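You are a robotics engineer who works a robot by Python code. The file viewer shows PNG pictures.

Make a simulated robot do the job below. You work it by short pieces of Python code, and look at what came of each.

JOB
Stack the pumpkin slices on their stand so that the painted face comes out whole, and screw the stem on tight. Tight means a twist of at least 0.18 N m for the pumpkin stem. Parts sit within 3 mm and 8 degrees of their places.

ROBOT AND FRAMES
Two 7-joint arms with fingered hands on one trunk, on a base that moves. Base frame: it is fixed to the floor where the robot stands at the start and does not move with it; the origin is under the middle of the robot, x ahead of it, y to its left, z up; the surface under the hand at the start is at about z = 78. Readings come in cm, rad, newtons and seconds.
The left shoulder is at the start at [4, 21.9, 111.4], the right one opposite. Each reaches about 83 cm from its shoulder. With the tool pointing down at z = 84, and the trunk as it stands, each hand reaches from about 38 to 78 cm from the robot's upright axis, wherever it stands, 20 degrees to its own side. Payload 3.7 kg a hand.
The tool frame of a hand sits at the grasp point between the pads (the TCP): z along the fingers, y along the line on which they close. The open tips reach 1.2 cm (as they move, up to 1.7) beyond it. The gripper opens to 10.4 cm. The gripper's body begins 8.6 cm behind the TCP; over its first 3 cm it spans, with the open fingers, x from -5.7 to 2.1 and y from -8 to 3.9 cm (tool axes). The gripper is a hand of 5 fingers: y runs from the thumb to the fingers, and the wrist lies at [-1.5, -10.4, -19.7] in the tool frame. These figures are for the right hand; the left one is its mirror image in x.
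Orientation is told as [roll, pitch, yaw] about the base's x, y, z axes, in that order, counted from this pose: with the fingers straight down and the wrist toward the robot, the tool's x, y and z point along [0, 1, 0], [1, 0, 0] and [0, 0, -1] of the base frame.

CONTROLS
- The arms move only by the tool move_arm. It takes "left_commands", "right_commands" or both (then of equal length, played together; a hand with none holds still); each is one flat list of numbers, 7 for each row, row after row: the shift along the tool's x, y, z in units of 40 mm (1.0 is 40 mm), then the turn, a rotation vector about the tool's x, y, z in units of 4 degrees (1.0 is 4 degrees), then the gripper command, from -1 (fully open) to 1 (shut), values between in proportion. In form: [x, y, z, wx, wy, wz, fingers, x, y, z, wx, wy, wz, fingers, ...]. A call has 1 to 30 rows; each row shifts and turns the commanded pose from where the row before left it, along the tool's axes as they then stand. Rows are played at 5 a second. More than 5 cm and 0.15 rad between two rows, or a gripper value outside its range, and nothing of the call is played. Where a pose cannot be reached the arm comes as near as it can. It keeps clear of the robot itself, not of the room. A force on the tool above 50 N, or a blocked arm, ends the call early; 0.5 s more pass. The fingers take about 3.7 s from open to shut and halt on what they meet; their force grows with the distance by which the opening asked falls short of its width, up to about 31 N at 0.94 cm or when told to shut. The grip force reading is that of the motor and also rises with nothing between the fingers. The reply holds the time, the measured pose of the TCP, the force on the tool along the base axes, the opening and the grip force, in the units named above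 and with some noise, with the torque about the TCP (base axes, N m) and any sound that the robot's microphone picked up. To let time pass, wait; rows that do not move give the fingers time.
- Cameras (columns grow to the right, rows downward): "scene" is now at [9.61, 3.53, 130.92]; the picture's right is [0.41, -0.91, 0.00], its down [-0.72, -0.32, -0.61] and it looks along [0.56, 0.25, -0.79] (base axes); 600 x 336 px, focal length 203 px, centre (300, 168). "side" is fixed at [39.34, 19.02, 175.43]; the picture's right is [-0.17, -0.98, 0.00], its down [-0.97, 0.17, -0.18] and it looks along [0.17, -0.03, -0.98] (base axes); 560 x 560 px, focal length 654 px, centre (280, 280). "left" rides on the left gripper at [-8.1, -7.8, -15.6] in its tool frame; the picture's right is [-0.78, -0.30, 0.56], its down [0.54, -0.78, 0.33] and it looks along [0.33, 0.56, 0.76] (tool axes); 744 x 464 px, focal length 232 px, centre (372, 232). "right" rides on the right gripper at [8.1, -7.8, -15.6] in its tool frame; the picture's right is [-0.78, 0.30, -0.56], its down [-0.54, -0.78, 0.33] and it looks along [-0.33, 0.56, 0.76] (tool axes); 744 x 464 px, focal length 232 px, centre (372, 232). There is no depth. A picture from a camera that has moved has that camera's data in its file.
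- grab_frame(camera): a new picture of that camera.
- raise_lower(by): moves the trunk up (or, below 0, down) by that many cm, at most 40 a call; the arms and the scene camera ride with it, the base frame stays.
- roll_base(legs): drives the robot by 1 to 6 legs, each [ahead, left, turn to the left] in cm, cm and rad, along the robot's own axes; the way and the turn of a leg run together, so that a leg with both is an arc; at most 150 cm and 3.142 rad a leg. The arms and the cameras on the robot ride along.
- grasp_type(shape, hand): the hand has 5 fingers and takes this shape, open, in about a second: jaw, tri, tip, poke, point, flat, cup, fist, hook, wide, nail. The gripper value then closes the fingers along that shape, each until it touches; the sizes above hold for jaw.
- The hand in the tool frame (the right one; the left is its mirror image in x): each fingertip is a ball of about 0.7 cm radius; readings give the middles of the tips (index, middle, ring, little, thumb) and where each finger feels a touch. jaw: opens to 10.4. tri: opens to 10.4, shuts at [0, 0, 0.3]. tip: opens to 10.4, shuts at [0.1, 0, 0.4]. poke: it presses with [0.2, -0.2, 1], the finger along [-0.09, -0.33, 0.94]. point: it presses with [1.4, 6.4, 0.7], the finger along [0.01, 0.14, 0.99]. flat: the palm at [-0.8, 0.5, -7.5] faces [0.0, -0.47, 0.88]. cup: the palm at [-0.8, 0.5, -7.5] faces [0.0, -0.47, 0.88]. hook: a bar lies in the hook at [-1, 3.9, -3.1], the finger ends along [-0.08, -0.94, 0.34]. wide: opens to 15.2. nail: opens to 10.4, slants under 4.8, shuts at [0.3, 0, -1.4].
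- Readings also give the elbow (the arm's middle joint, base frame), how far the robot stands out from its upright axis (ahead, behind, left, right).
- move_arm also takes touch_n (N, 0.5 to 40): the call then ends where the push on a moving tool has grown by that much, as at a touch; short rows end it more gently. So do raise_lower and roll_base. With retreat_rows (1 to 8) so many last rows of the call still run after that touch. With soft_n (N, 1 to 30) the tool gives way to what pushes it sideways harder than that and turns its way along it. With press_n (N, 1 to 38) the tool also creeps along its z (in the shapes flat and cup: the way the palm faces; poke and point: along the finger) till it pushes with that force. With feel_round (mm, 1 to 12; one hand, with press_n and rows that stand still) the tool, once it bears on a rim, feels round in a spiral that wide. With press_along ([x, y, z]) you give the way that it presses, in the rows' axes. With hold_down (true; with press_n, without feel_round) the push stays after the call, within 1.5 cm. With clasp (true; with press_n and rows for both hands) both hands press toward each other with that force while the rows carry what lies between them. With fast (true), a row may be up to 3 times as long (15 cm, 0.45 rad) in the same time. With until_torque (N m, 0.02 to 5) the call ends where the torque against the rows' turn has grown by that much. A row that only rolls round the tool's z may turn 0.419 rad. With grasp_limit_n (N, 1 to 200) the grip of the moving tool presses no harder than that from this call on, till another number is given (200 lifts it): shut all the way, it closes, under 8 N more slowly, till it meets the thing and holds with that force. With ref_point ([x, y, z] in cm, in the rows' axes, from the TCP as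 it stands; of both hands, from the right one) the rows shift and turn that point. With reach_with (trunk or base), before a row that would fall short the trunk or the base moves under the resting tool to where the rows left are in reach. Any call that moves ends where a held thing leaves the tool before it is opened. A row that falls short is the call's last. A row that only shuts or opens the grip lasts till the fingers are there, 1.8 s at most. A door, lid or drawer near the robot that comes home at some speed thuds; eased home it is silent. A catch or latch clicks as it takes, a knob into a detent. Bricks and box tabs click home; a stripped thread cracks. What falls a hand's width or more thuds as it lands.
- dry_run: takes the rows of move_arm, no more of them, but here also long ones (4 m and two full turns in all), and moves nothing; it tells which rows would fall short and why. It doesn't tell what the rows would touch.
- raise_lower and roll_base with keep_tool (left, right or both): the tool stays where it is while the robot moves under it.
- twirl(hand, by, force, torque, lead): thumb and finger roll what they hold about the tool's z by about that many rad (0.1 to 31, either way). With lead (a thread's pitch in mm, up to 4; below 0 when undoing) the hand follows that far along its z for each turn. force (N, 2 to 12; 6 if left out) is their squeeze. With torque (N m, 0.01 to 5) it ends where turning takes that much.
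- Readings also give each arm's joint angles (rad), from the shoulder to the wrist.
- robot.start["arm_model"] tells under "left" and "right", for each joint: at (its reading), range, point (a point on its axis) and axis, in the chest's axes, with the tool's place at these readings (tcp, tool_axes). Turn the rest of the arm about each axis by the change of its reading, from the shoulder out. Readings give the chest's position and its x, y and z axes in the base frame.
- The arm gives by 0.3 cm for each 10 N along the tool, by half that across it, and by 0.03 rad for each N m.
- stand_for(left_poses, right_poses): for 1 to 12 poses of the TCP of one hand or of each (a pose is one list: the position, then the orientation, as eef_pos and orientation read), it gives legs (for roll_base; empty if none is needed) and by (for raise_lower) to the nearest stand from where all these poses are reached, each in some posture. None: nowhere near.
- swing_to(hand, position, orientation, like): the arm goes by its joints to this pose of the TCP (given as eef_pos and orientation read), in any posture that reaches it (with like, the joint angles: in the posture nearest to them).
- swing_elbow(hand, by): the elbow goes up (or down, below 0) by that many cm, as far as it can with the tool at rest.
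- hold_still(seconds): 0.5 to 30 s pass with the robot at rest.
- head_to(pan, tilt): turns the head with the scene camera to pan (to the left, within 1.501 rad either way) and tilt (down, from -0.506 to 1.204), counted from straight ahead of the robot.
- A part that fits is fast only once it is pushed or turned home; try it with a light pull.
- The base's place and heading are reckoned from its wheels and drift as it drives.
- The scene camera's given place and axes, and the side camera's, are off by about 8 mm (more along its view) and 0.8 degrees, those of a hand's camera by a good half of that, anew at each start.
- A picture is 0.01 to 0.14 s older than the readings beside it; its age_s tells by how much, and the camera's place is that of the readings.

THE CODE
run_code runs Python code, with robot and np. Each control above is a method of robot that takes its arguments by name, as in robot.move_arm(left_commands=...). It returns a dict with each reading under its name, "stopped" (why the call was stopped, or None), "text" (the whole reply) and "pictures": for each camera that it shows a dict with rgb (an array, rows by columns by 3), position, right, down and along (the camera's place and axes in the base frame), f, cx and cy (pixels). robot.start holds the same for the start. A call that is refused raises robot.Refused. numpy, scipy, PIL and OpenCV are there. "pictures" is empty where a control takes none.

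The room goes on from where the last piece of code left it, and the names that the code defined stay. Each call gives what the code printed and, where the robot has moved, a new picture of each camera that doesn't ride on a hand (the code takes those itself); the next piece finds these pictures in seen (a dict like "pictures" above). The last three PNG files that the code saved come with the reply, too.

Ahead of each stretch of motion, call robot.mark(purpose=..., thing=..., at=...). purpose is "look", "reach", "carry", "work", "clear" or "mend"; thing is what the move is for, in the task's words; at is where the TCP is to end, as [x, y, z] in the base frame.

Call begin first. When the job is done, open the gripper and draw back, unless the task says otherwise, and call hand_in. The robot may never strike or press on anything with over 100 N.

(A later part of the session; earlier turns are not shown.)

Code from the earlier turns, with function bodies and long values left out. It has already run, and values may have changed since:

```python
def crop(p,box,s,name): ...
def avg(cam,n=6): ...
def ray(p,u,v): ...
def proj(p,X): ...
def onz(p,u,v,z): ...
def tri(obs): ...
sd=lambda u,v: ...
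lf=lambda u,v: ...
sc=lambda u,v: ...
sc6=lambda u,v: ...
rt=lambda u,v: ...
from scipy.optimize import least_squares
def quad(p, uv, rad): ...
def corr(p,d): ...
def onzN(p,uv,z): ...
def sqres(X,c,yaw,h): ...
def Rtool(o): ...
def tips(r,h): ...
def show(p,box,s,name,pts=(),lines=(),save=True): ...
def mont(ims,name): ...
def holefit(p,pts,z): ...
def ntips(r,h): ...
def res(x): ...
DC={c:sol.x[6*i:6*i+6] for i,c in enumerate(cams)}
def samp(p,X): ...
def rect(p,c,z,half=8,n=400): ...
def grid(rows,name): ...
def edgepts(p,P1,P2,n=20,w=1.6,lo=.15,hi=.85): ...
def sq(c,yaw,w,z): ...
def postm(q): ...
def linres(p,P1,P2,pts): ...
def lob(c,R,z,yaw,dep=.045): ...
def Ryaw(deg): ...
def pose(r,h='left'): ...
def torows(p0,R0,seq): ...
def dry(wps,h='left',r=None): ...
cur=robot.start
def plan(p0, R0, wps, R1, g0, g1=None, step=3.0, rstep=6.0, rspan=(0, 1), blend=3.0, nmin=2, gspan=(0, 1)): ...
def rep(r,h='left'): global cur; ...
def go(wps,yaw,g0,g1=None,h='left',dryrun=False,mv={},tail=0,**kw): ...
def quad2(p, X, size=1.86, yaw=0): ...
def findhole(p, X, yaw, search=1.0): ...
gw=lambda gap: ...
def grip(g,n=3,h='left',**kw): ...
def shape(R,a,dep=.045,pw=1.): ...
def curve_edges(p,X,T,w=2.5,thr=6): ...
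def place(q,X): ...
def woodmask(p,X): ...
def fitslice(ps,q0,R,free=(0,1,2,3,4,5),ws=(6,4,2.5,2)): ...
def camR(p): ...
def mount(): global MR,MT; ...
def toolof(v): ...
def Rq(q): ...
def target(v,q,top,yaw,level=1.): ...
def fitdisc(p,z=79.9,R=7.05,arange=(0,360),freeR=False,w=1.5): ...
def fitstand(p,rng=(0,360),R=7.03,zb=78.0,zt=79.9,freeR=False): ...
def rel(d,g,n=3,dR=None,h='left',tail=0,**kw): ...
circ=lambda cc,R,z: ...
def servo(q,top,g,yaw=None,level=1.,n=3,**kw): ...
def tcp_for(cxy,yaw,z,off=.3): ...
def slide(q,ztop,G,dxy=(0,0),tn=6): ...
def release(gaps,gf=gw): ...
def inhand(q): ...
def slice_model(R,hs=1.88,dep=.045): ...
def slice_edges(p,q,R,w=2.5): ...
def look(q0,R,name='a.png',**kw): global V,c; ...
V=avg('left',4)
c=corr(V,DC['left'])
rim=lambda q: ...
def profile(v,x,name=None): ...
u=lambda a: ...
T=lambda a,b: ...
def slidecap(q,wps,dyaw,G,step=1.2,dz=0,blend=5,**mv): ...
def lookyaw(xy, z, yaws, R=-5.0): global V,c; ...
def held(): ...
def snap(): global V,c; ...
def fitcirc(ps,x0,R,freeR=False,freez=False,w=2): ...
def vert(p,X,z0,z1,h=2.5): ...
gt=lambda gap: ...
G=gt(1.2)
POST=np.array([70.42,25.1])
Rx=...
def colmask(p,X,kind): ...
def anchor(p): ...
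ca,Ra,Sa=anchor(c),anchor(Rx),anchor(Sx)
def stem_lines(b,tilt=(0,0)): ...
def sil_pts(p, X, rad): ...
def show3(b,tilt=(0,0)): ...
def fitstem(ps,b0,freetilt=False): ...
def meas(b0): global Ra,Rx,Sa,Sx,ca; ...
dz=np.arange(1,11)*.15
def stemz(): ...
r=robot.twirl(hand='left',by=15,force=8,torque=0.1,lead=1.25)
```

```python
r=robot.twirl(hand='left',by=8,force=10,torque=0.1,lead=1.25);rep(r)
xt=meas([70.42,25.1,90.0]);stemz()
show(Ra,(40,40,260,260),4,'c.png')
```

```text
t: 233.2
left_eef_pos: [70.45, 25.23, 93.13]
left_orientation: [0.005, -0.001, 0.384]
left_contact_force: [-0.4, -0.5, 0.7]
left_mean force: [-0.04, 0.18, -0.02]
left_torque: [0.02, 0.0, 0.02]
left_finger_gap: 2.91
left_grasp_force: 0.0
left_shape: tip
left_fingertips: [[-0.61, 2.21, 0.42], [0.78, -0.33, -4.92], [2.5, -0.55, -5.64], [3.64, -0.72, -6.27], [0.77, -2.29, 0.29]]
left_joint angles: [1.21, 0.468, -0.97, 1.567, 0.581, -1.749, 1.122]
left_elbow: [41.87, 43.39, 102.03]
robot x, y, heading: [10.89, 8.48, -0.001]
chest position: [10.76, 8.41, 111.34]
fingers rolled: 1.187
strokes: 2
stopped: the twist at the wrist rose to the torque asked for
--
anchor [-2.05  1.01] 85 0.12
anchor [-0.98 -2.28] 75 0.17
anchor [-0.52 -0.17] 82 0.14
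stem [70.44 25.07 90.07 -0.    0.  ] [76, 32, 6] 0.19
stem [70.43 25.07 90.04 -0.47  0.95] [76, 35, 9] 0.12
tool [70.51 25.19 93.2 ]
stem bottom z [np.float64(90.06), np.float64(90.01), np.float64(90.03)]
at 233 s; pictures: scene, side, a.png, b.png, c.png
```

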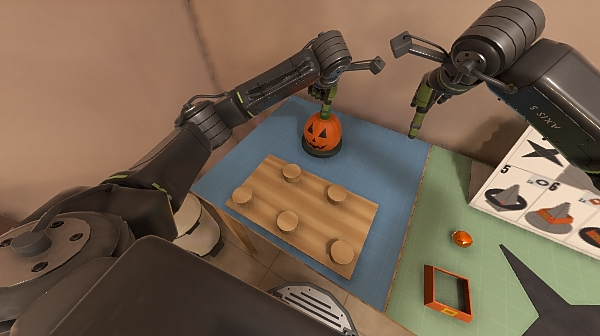

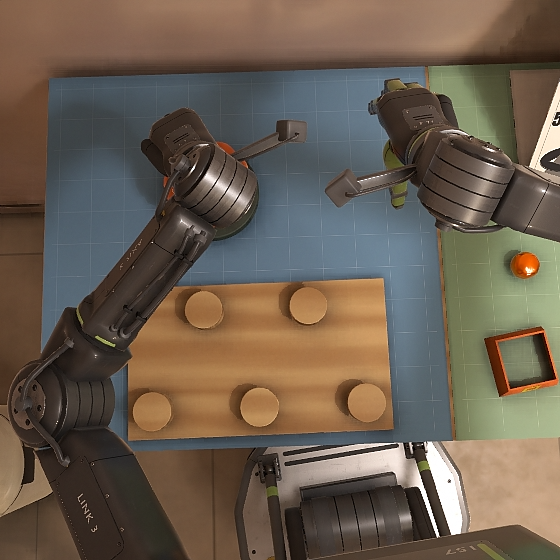

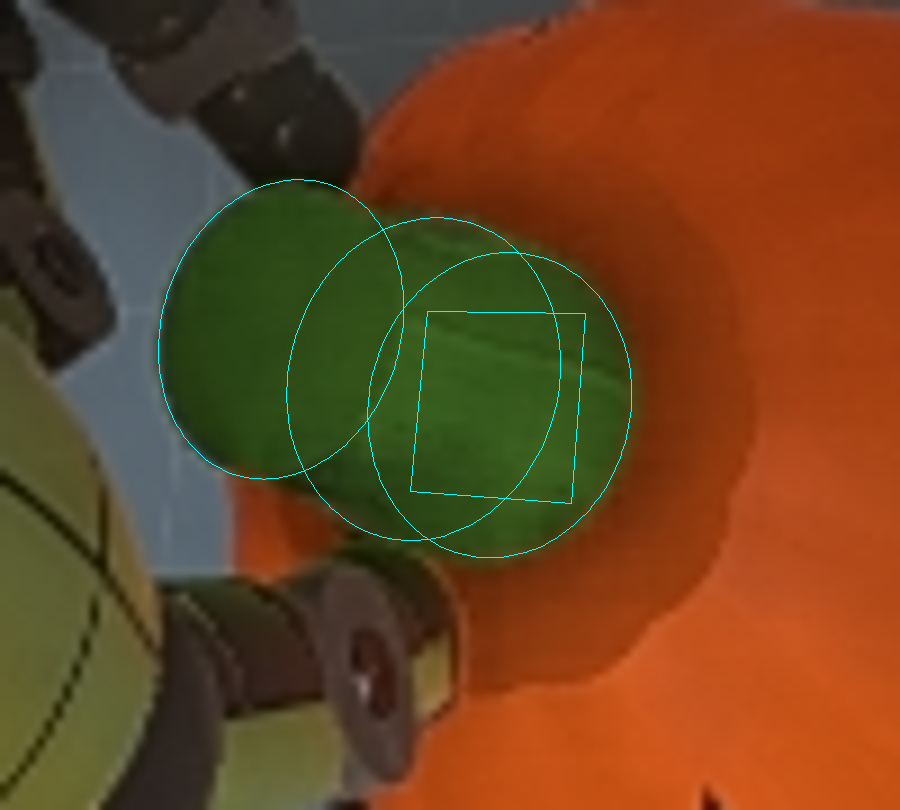

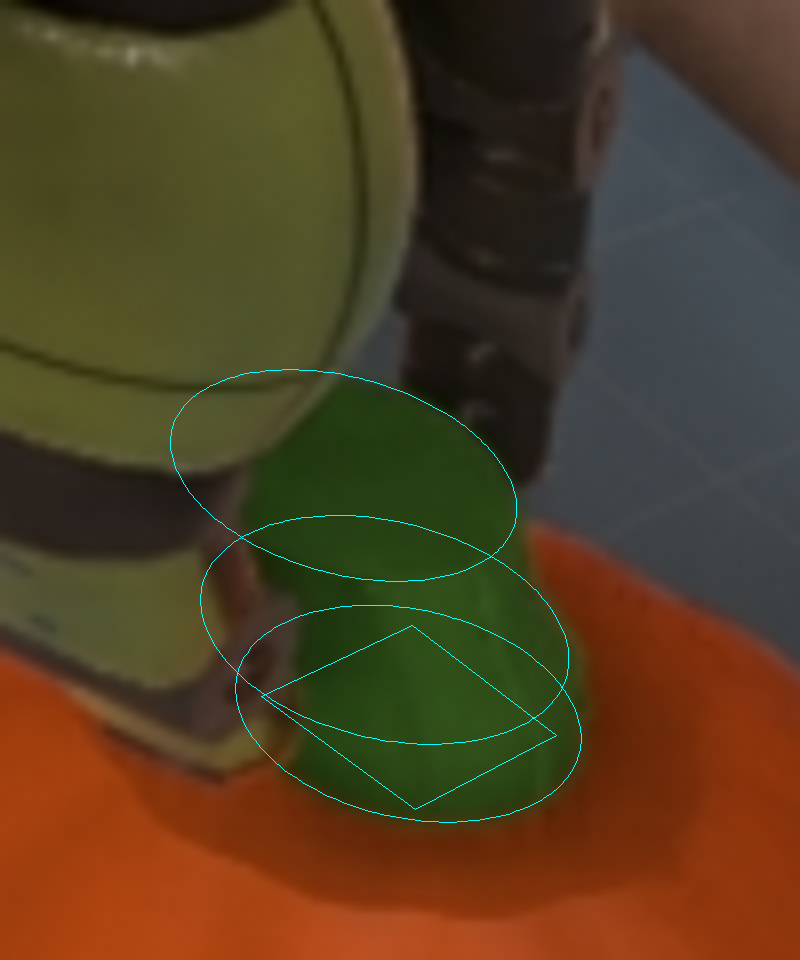

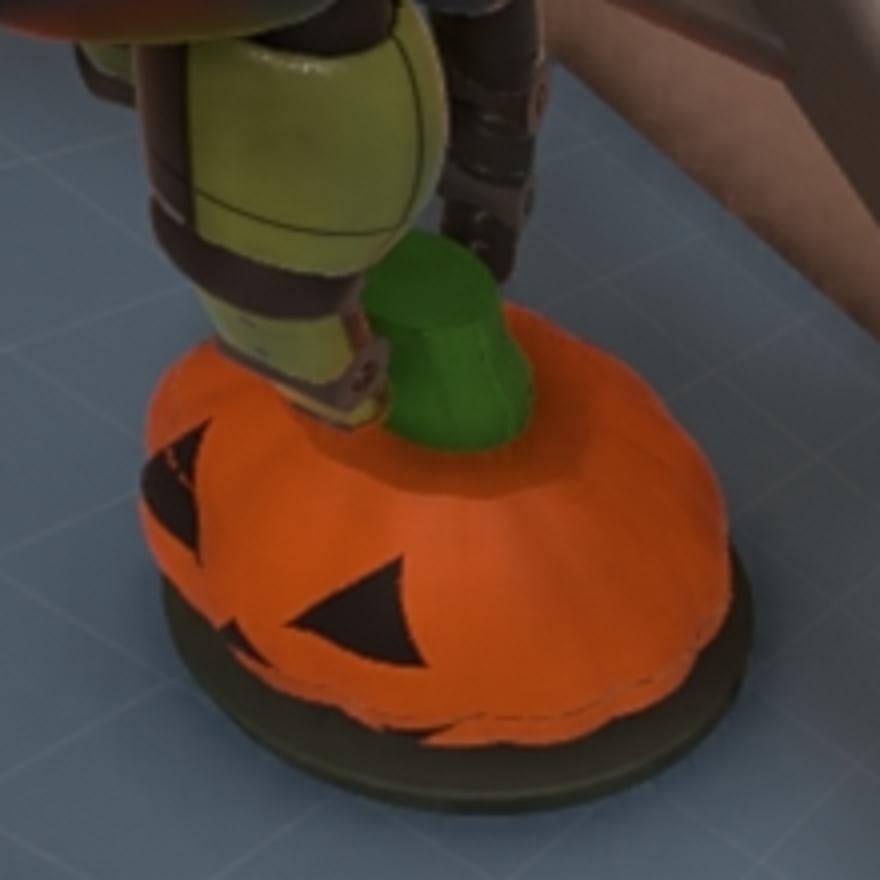

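```python
R_b=Rx
r=robot.move_arm(left_commands=[0,0,0,0,0,0,gt(3.8)]*2+[0,0,0,0,0,0,gt(1.0)]*3,grasp_limit_n=22);rep(r)
if r['stopped'] is None and r['left_finger_gap']>2:
    r=robot.move_arm(left_commands=[0,0,0,0,0,.5,gt(1.0)]*12,until_torque=0.25,ref_point=[0,-.1,0]);rep(r)
snap();Rx=corr(avg('right',4),DC['right'])
mont([show(R_b,(60,60,240,260),4,'',save=False),show(Rx,(60,60,240,260),4,'',save=False)],'a.png');show(c,(320,220,480,360),6,'b.png')
```

```text
t: 235.7
left_eef_pos: [70.45, 25.04, 93.07]
left_orientation: [0.002, -0.004, 0.383]
left_contact_force: [0.0, -2.7, -0.3]
left_mean force: [0.24, -0.37, 0.0]
left_torque: [0.02, -0.03, -0.14]
left_finger_gap: 2.01
left_grasp_force: 22.3
left_shape: tip
left_fingertips: [[-0.09, 1.8, 0.46], [0.91, -0.32, -5.68], [2.52, -0.66, -6.39], [3.67, -0.65, -6.89], [0.2, -1.99, 0.35]]
left_touch: [[-0.14, 1.41, 0.43], -, -, -, [0.09, -1.42, 0.41]]
left_joint angles: [1.21, 0.466, -0.97, 1.567, 0.581, -1.745, 1.121]
left_elbow: [42.03, 43.38, 102.03]
left joints allow a turn about the tool's z of: [2.269, -1.571]
robot x, y, heading: [10.89, 8.47, -0.003]
chest position: [10.8, 8.37, 111.34]
--
t: 238.5
left_eef_pos: [70.41, 25.29, 93.03]
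left_orientation: [0.009, -0.004, -0.026]
left_contact_force: [-1.0, 5.0, 1.8]
left_torque: [0.05, -0.07, 0.2]
left_finger_gap: 2.07
left_grasp_force: 22.5
left_shape: tip
left_fingertips: [[-0.32, 1.82, 0.37], [0.9, -0.22, -5.92], [2.56, -0.4, -6.56], [3.68, -0.61, -7.03], [-0.45, -1.82, 0.32]]
left_touch: [[-0.3, 1.48, 0.5], -, -, -, [-0.37, -1.36, 0.35]]
left_joint angles: [1.18, 0.564, -0.925, 1.597, 0.754, -1.52, 0.735]
left_elbow: [40.47, 46.06, 101.92]
left joints allow a turn about the tool's z of: [1.745, -1.92]
robot x, y, heading: [10.89, 8.48, -0.001]
chest position: [10.7, 8.61, 111.25]
--
at 239 s; pictures: scene, side, a.png, b.png
```

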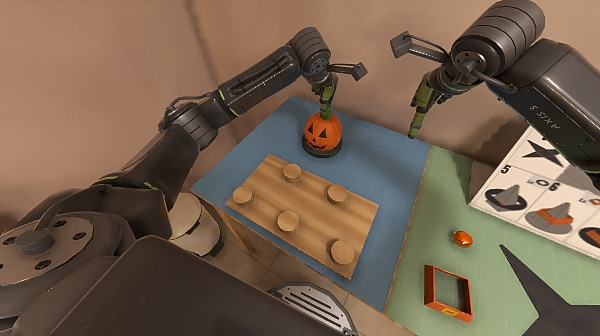

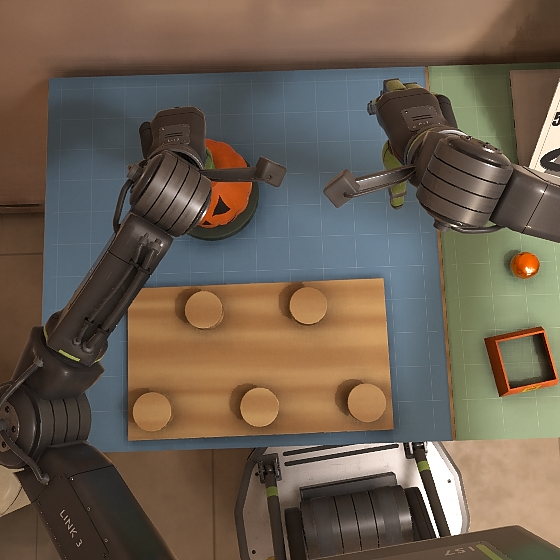

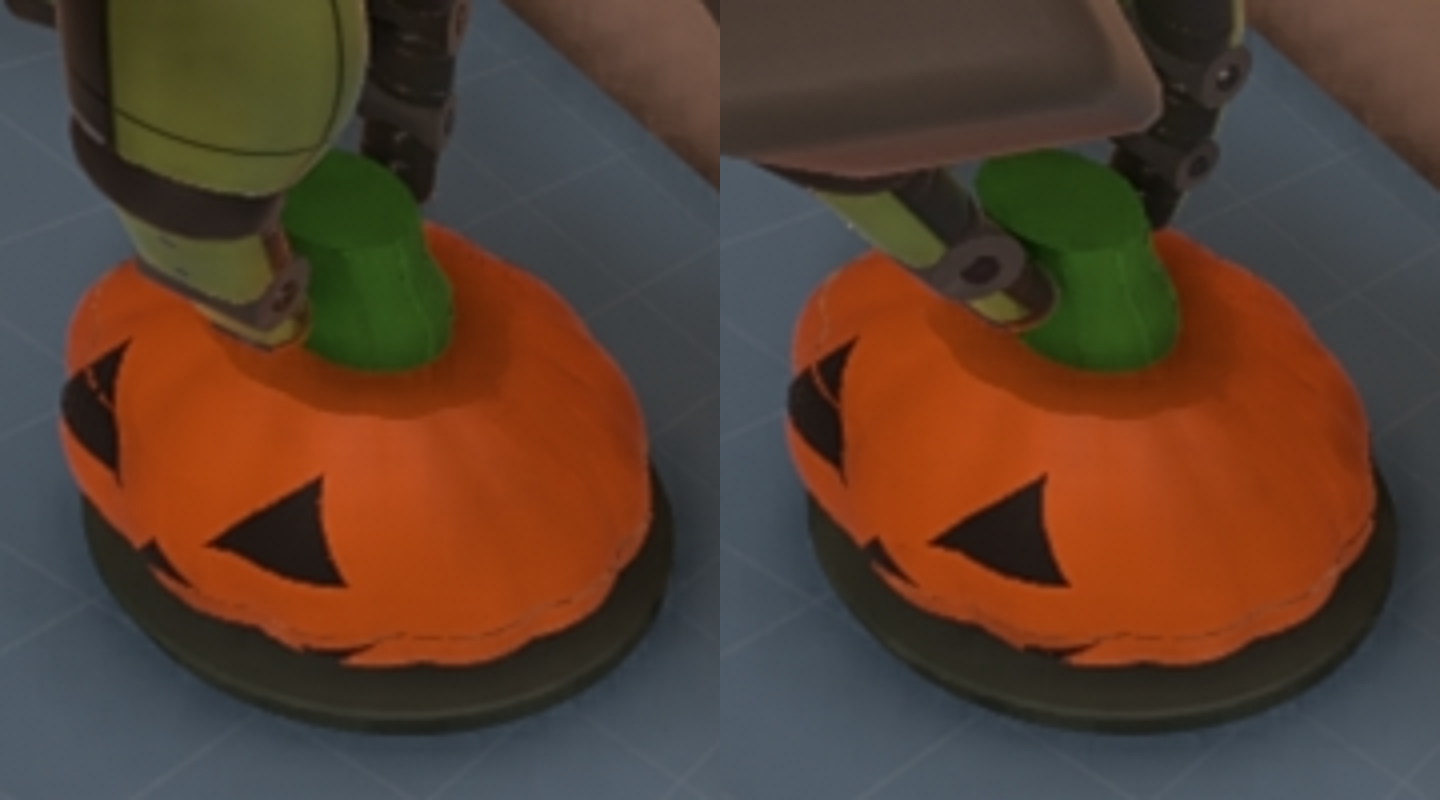

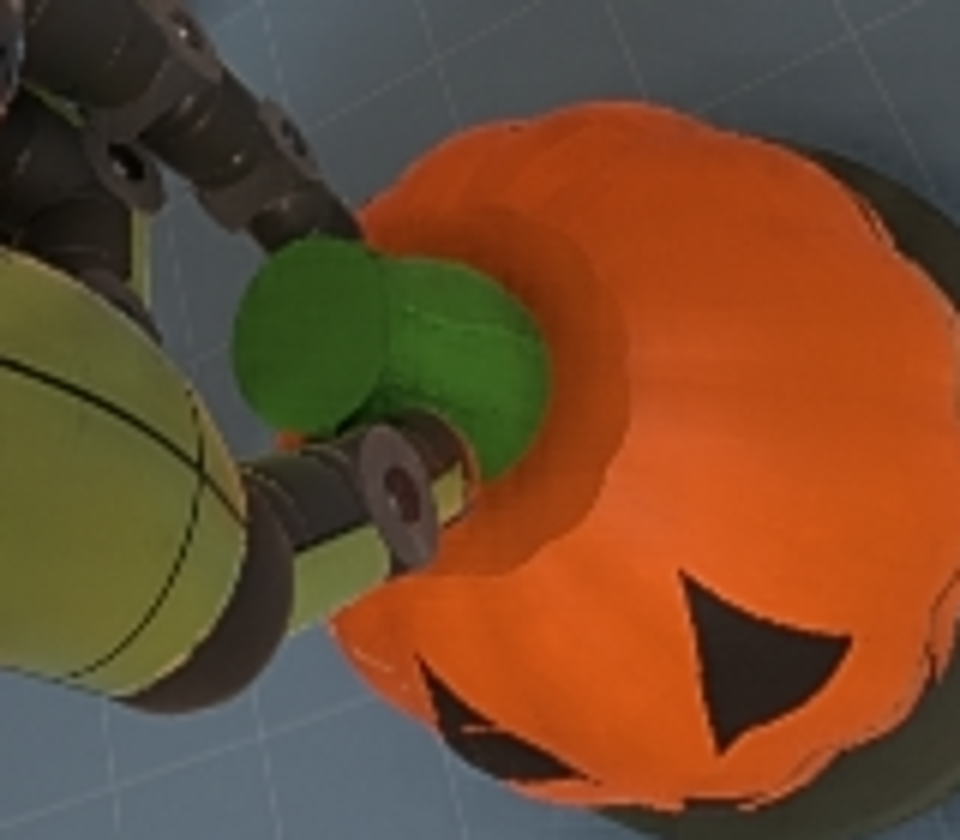

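```python
R_c=Rx
r=robot.move_arm(left_commands=[0,0,0,0,0,.4,gt(1.0)]*9,until_torque=0.08);rep(r)
snap();Rx=corr(avg('right',4),DC['right'])
mont([show(R_c,(60,60,240,260),4,'',save=False),show(Rx,(60,60,240,260),4,'',save=False)],'a.png');show(c,(320,220,480,360),6,'b.png')
```

```text
t: 240.4
left_eef_pos: [70.67, 25.23, 93.13]
left_orientation: [0.006, -0.002, -0.165]
left_contact_force: [0.5, 2.6, -0.2]
left_torque: [0.0, -0.12, 0.25]
left_finger_gap: 2.14
left_grasp_force: 22.1
left_shape: tip
left_fingertips: [[-0.32, 1.82, 0.37], [0.9, -0.22, -5.92], [2.56, -0.4, -6.56], [3.68, -0.61, -7.03], [-0.32, -1.82, 0.31]]
left_touch: [[-0.26, 1.44, 0.49], -, -, -, [-0.27, -1.4, 0.25]]
left_joint angles: [1.173, 0.588, -0.906, 1.585, 0.838, -1.454, 0.585]
left_elbow: [40.27, 46.57, 101.79]
left joints allow a turn about the tool's z of: [1.745, -2.094]
robot x, y, heading: [10.89, 8.48, -0.003]
chest position: [10.78, 8.51, 111.22]
stopped in row 6 (left hand): the torque grew by the amount asked; the commanded pose is now the measured one
--
at 240 s; pictures: scene, side, a.png, b.png
```

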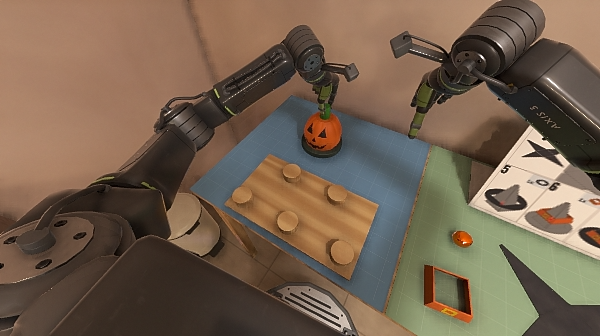

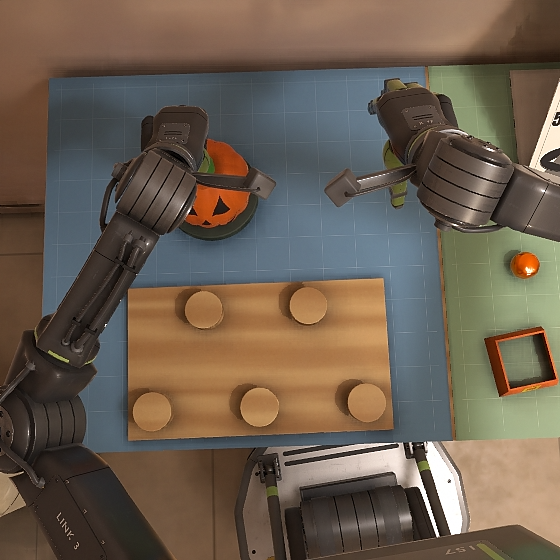

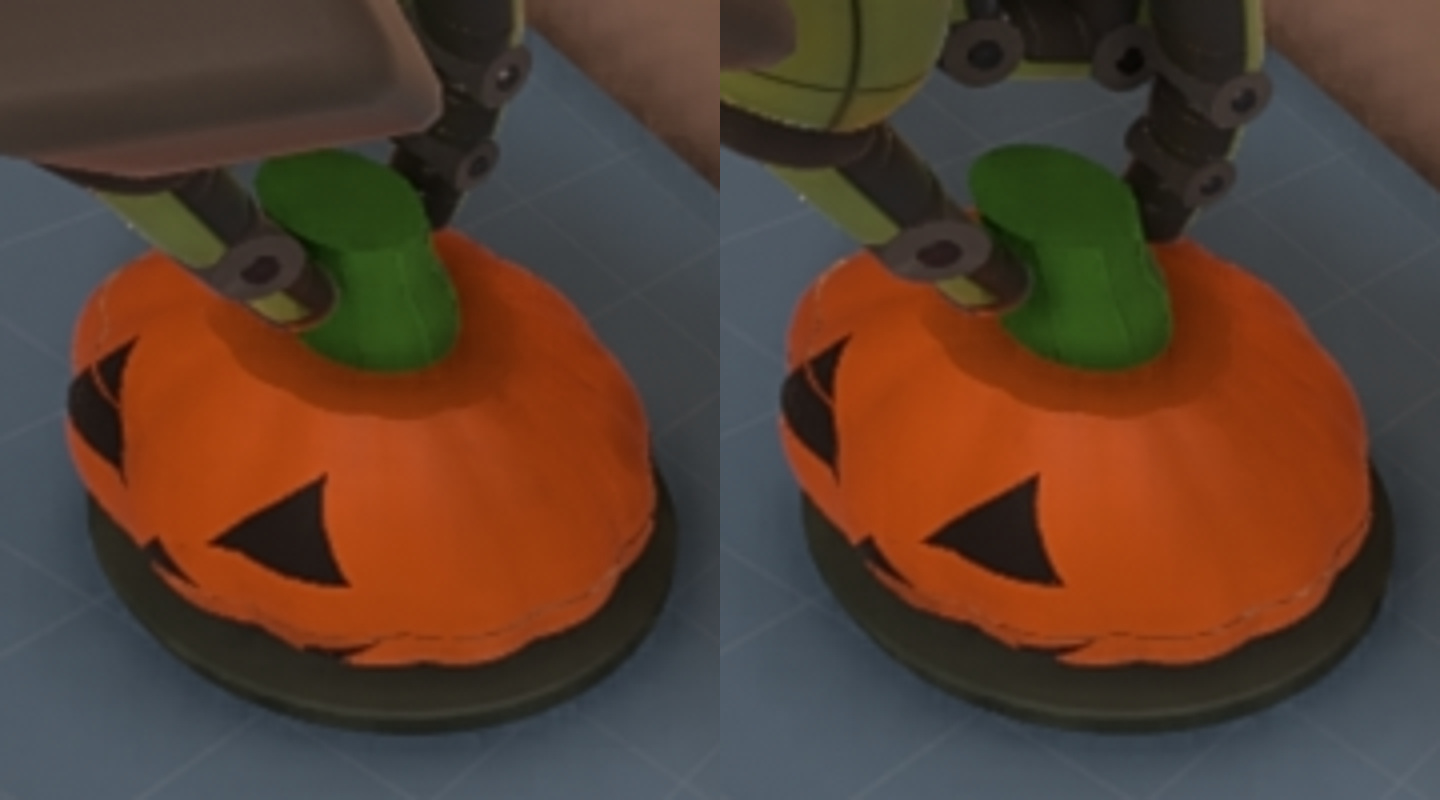

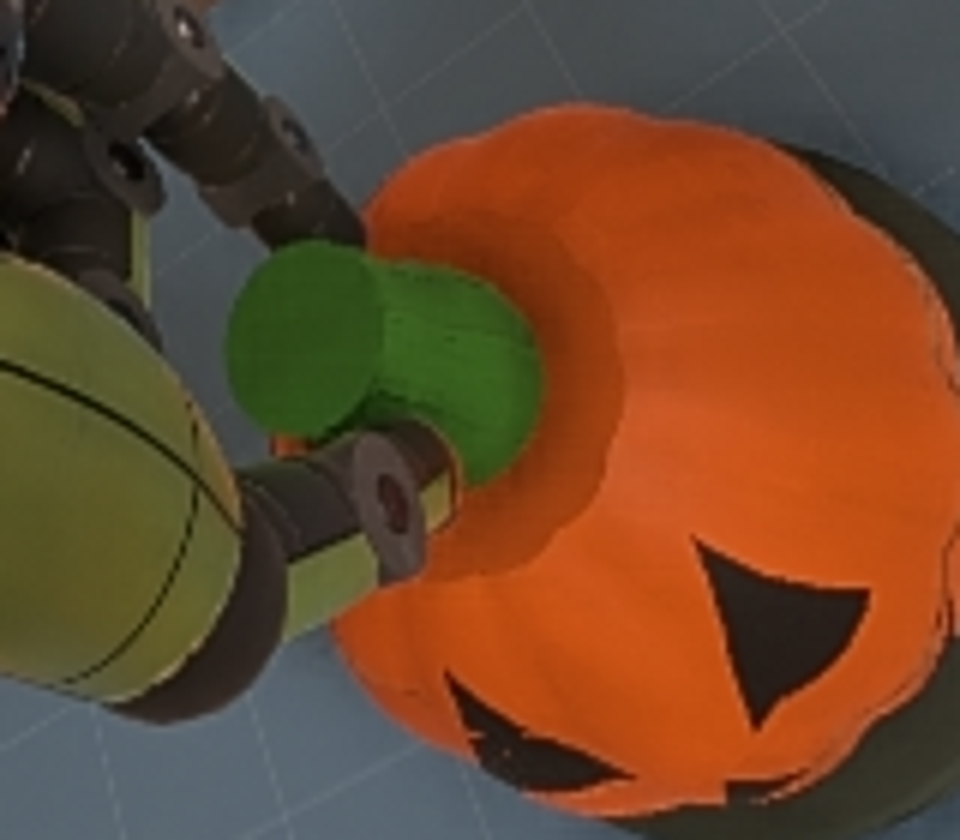

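```python
R_d=Rx
robot.mark(purpose='clear',thing='pumpkin stem',at=[57,35,104])
release((2.6,5.0),gt)
p,R=pose(cur)
wps=[p+[0,0,7],[57,35,104]];kw=dict(blend=4,step=2.5)
t=go(wps,0,gt(5.0),gt(8),dryrun=True,**kw);print(t)
if 'every row' in t[1]:
    r=go(wps,0,gt(5.0),gt(8),**kw)
snap();Rx=corr(avg('right',4),DC['right']);Sx=corr(avg('scene',6),DC['scene']);Dx=corr(avg('side',4),DC['side'])
mont([show(R_d,(60,60,240,260),4,'',save=False),show(Rx,(60,60,240,260),4,'',save=False)],'a.png')
uv=proj(c,[*POST,85]).astype(int)
mont([show(Sx,(290,95,355,165),11,'',save=False),show(c,(uv[0]-75,uv[1]-80,uv[0]+75,uv[1]+74),5,'',save=False)],'b.png')
fitstand(Dx,(150,290),R=7.15)
```

```text
t: 242.1
left_eef_pos: [70.57, 25.2, 93.25]
left_orientation: [0.006, 0.002, -0.173]
left_contact_force: [-0.6, 0.5, 0.3]
left_mean force: [0.26, 0.22, 0.26]
left_torque: [0.01, 0.05, 0.02]
left_finger_gap: 5.12
left_grasp_force: 0.1
left_shape: tip
left_fingertips: [[0.01, 3.23, 0.48], [0.89, -0.41, -4.76], [2.55, -0.68, -5.6], [3.71, -0.78, -6.29], [0.0, -3.33, 0.34]]
left_joint angles: [1.175, 0.586, -0.906, 1.581, 0.845, -1.454, 0.576]
left_elbow: [40.19, 46.62, 101.65]
left joints allow a turn about the tool's z of: [1.745, -2.094]
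robot x, y, heading: [10.89, 8.48, -0.003]
chest position: [10.77, 8.48, 111.22]
--
(12, 'every row is in reach\nleft fingertips at the last pose, as now bent (base frame): [[60.1, 34.9, 103.4], [56.5, 35.8, 108.5], [56.2, 37.4, 109.4], [56.1, 38.6, 110.1], [53.6, 34.9, 103.5]]')
t: 245.6
left_eef_pos: [56.86, 34.79, 103.94]
left_orientation: [-0.002, -0.001, -0.001]
left_contact_force: [0.2, 0.2, 0.2]
left_torque: [-0.03, -0.02, -0.01]
left_finger_gap: 7.92
left_grasp_force: 0.0
left_shape: tip
left_fingertips: [[-0.01, 4.7, 0.38], [0.89, -0.41, -4.76], [2.49, -0.8, -5.55], [3.58, -0.8, -6.27], [0.01, -4.79, 0.31]]
left_joint angles: [1.237, 0.981, -0.688, 2.077, 1.138, -1.785, 0.815]
left_elbow: [33.01, 55.96, 106.83]
left joints allow a turn about the tool's z of: [3.316, -2.443]
robot x, y, heading: [10.89, 8.48, -0.003]
chest position: [10.8, 8.54, 111.19]
--
stand [70.57 24.98  7.15] 70 0.1
at 246 s; pictures: scene, side, a.png, b.png
```

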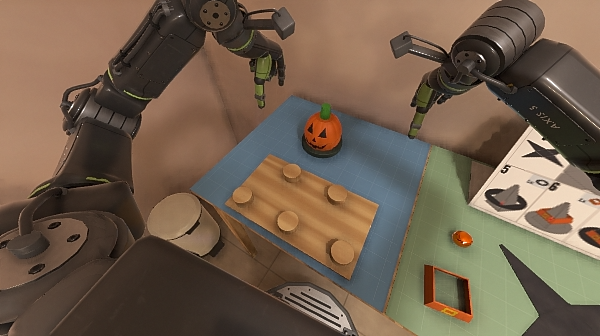

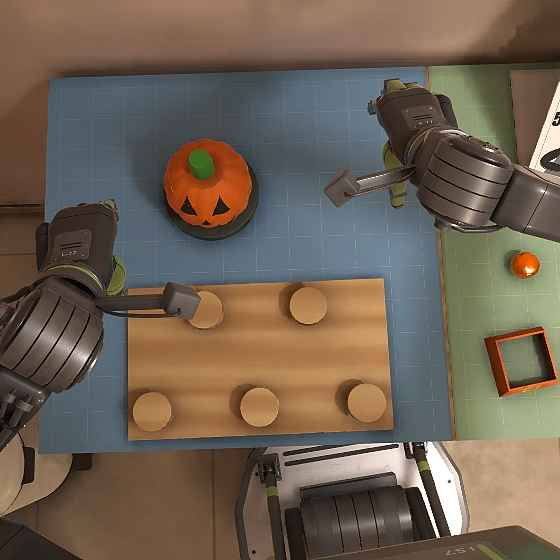

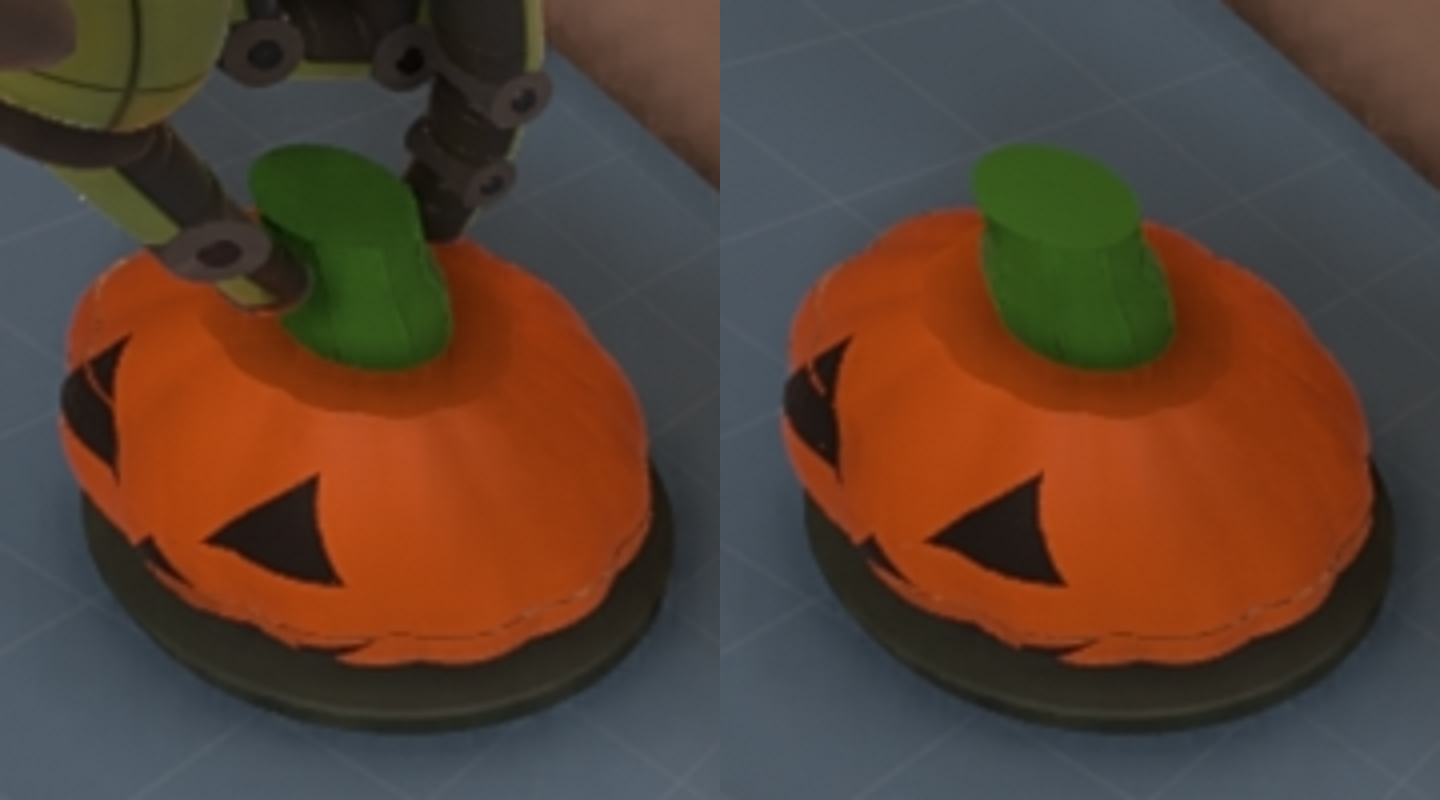

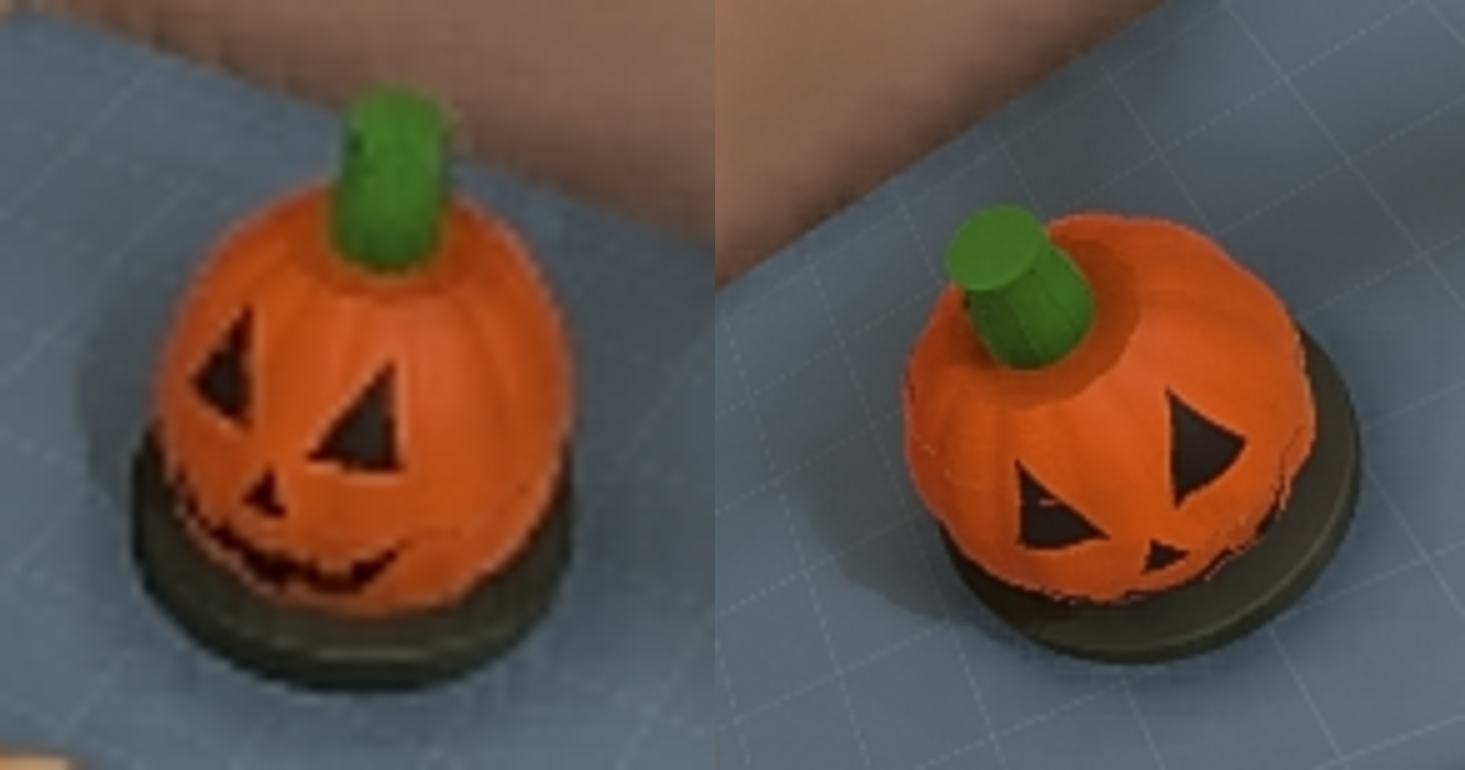

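Request:
hand_in()

```text
Handed in.
```

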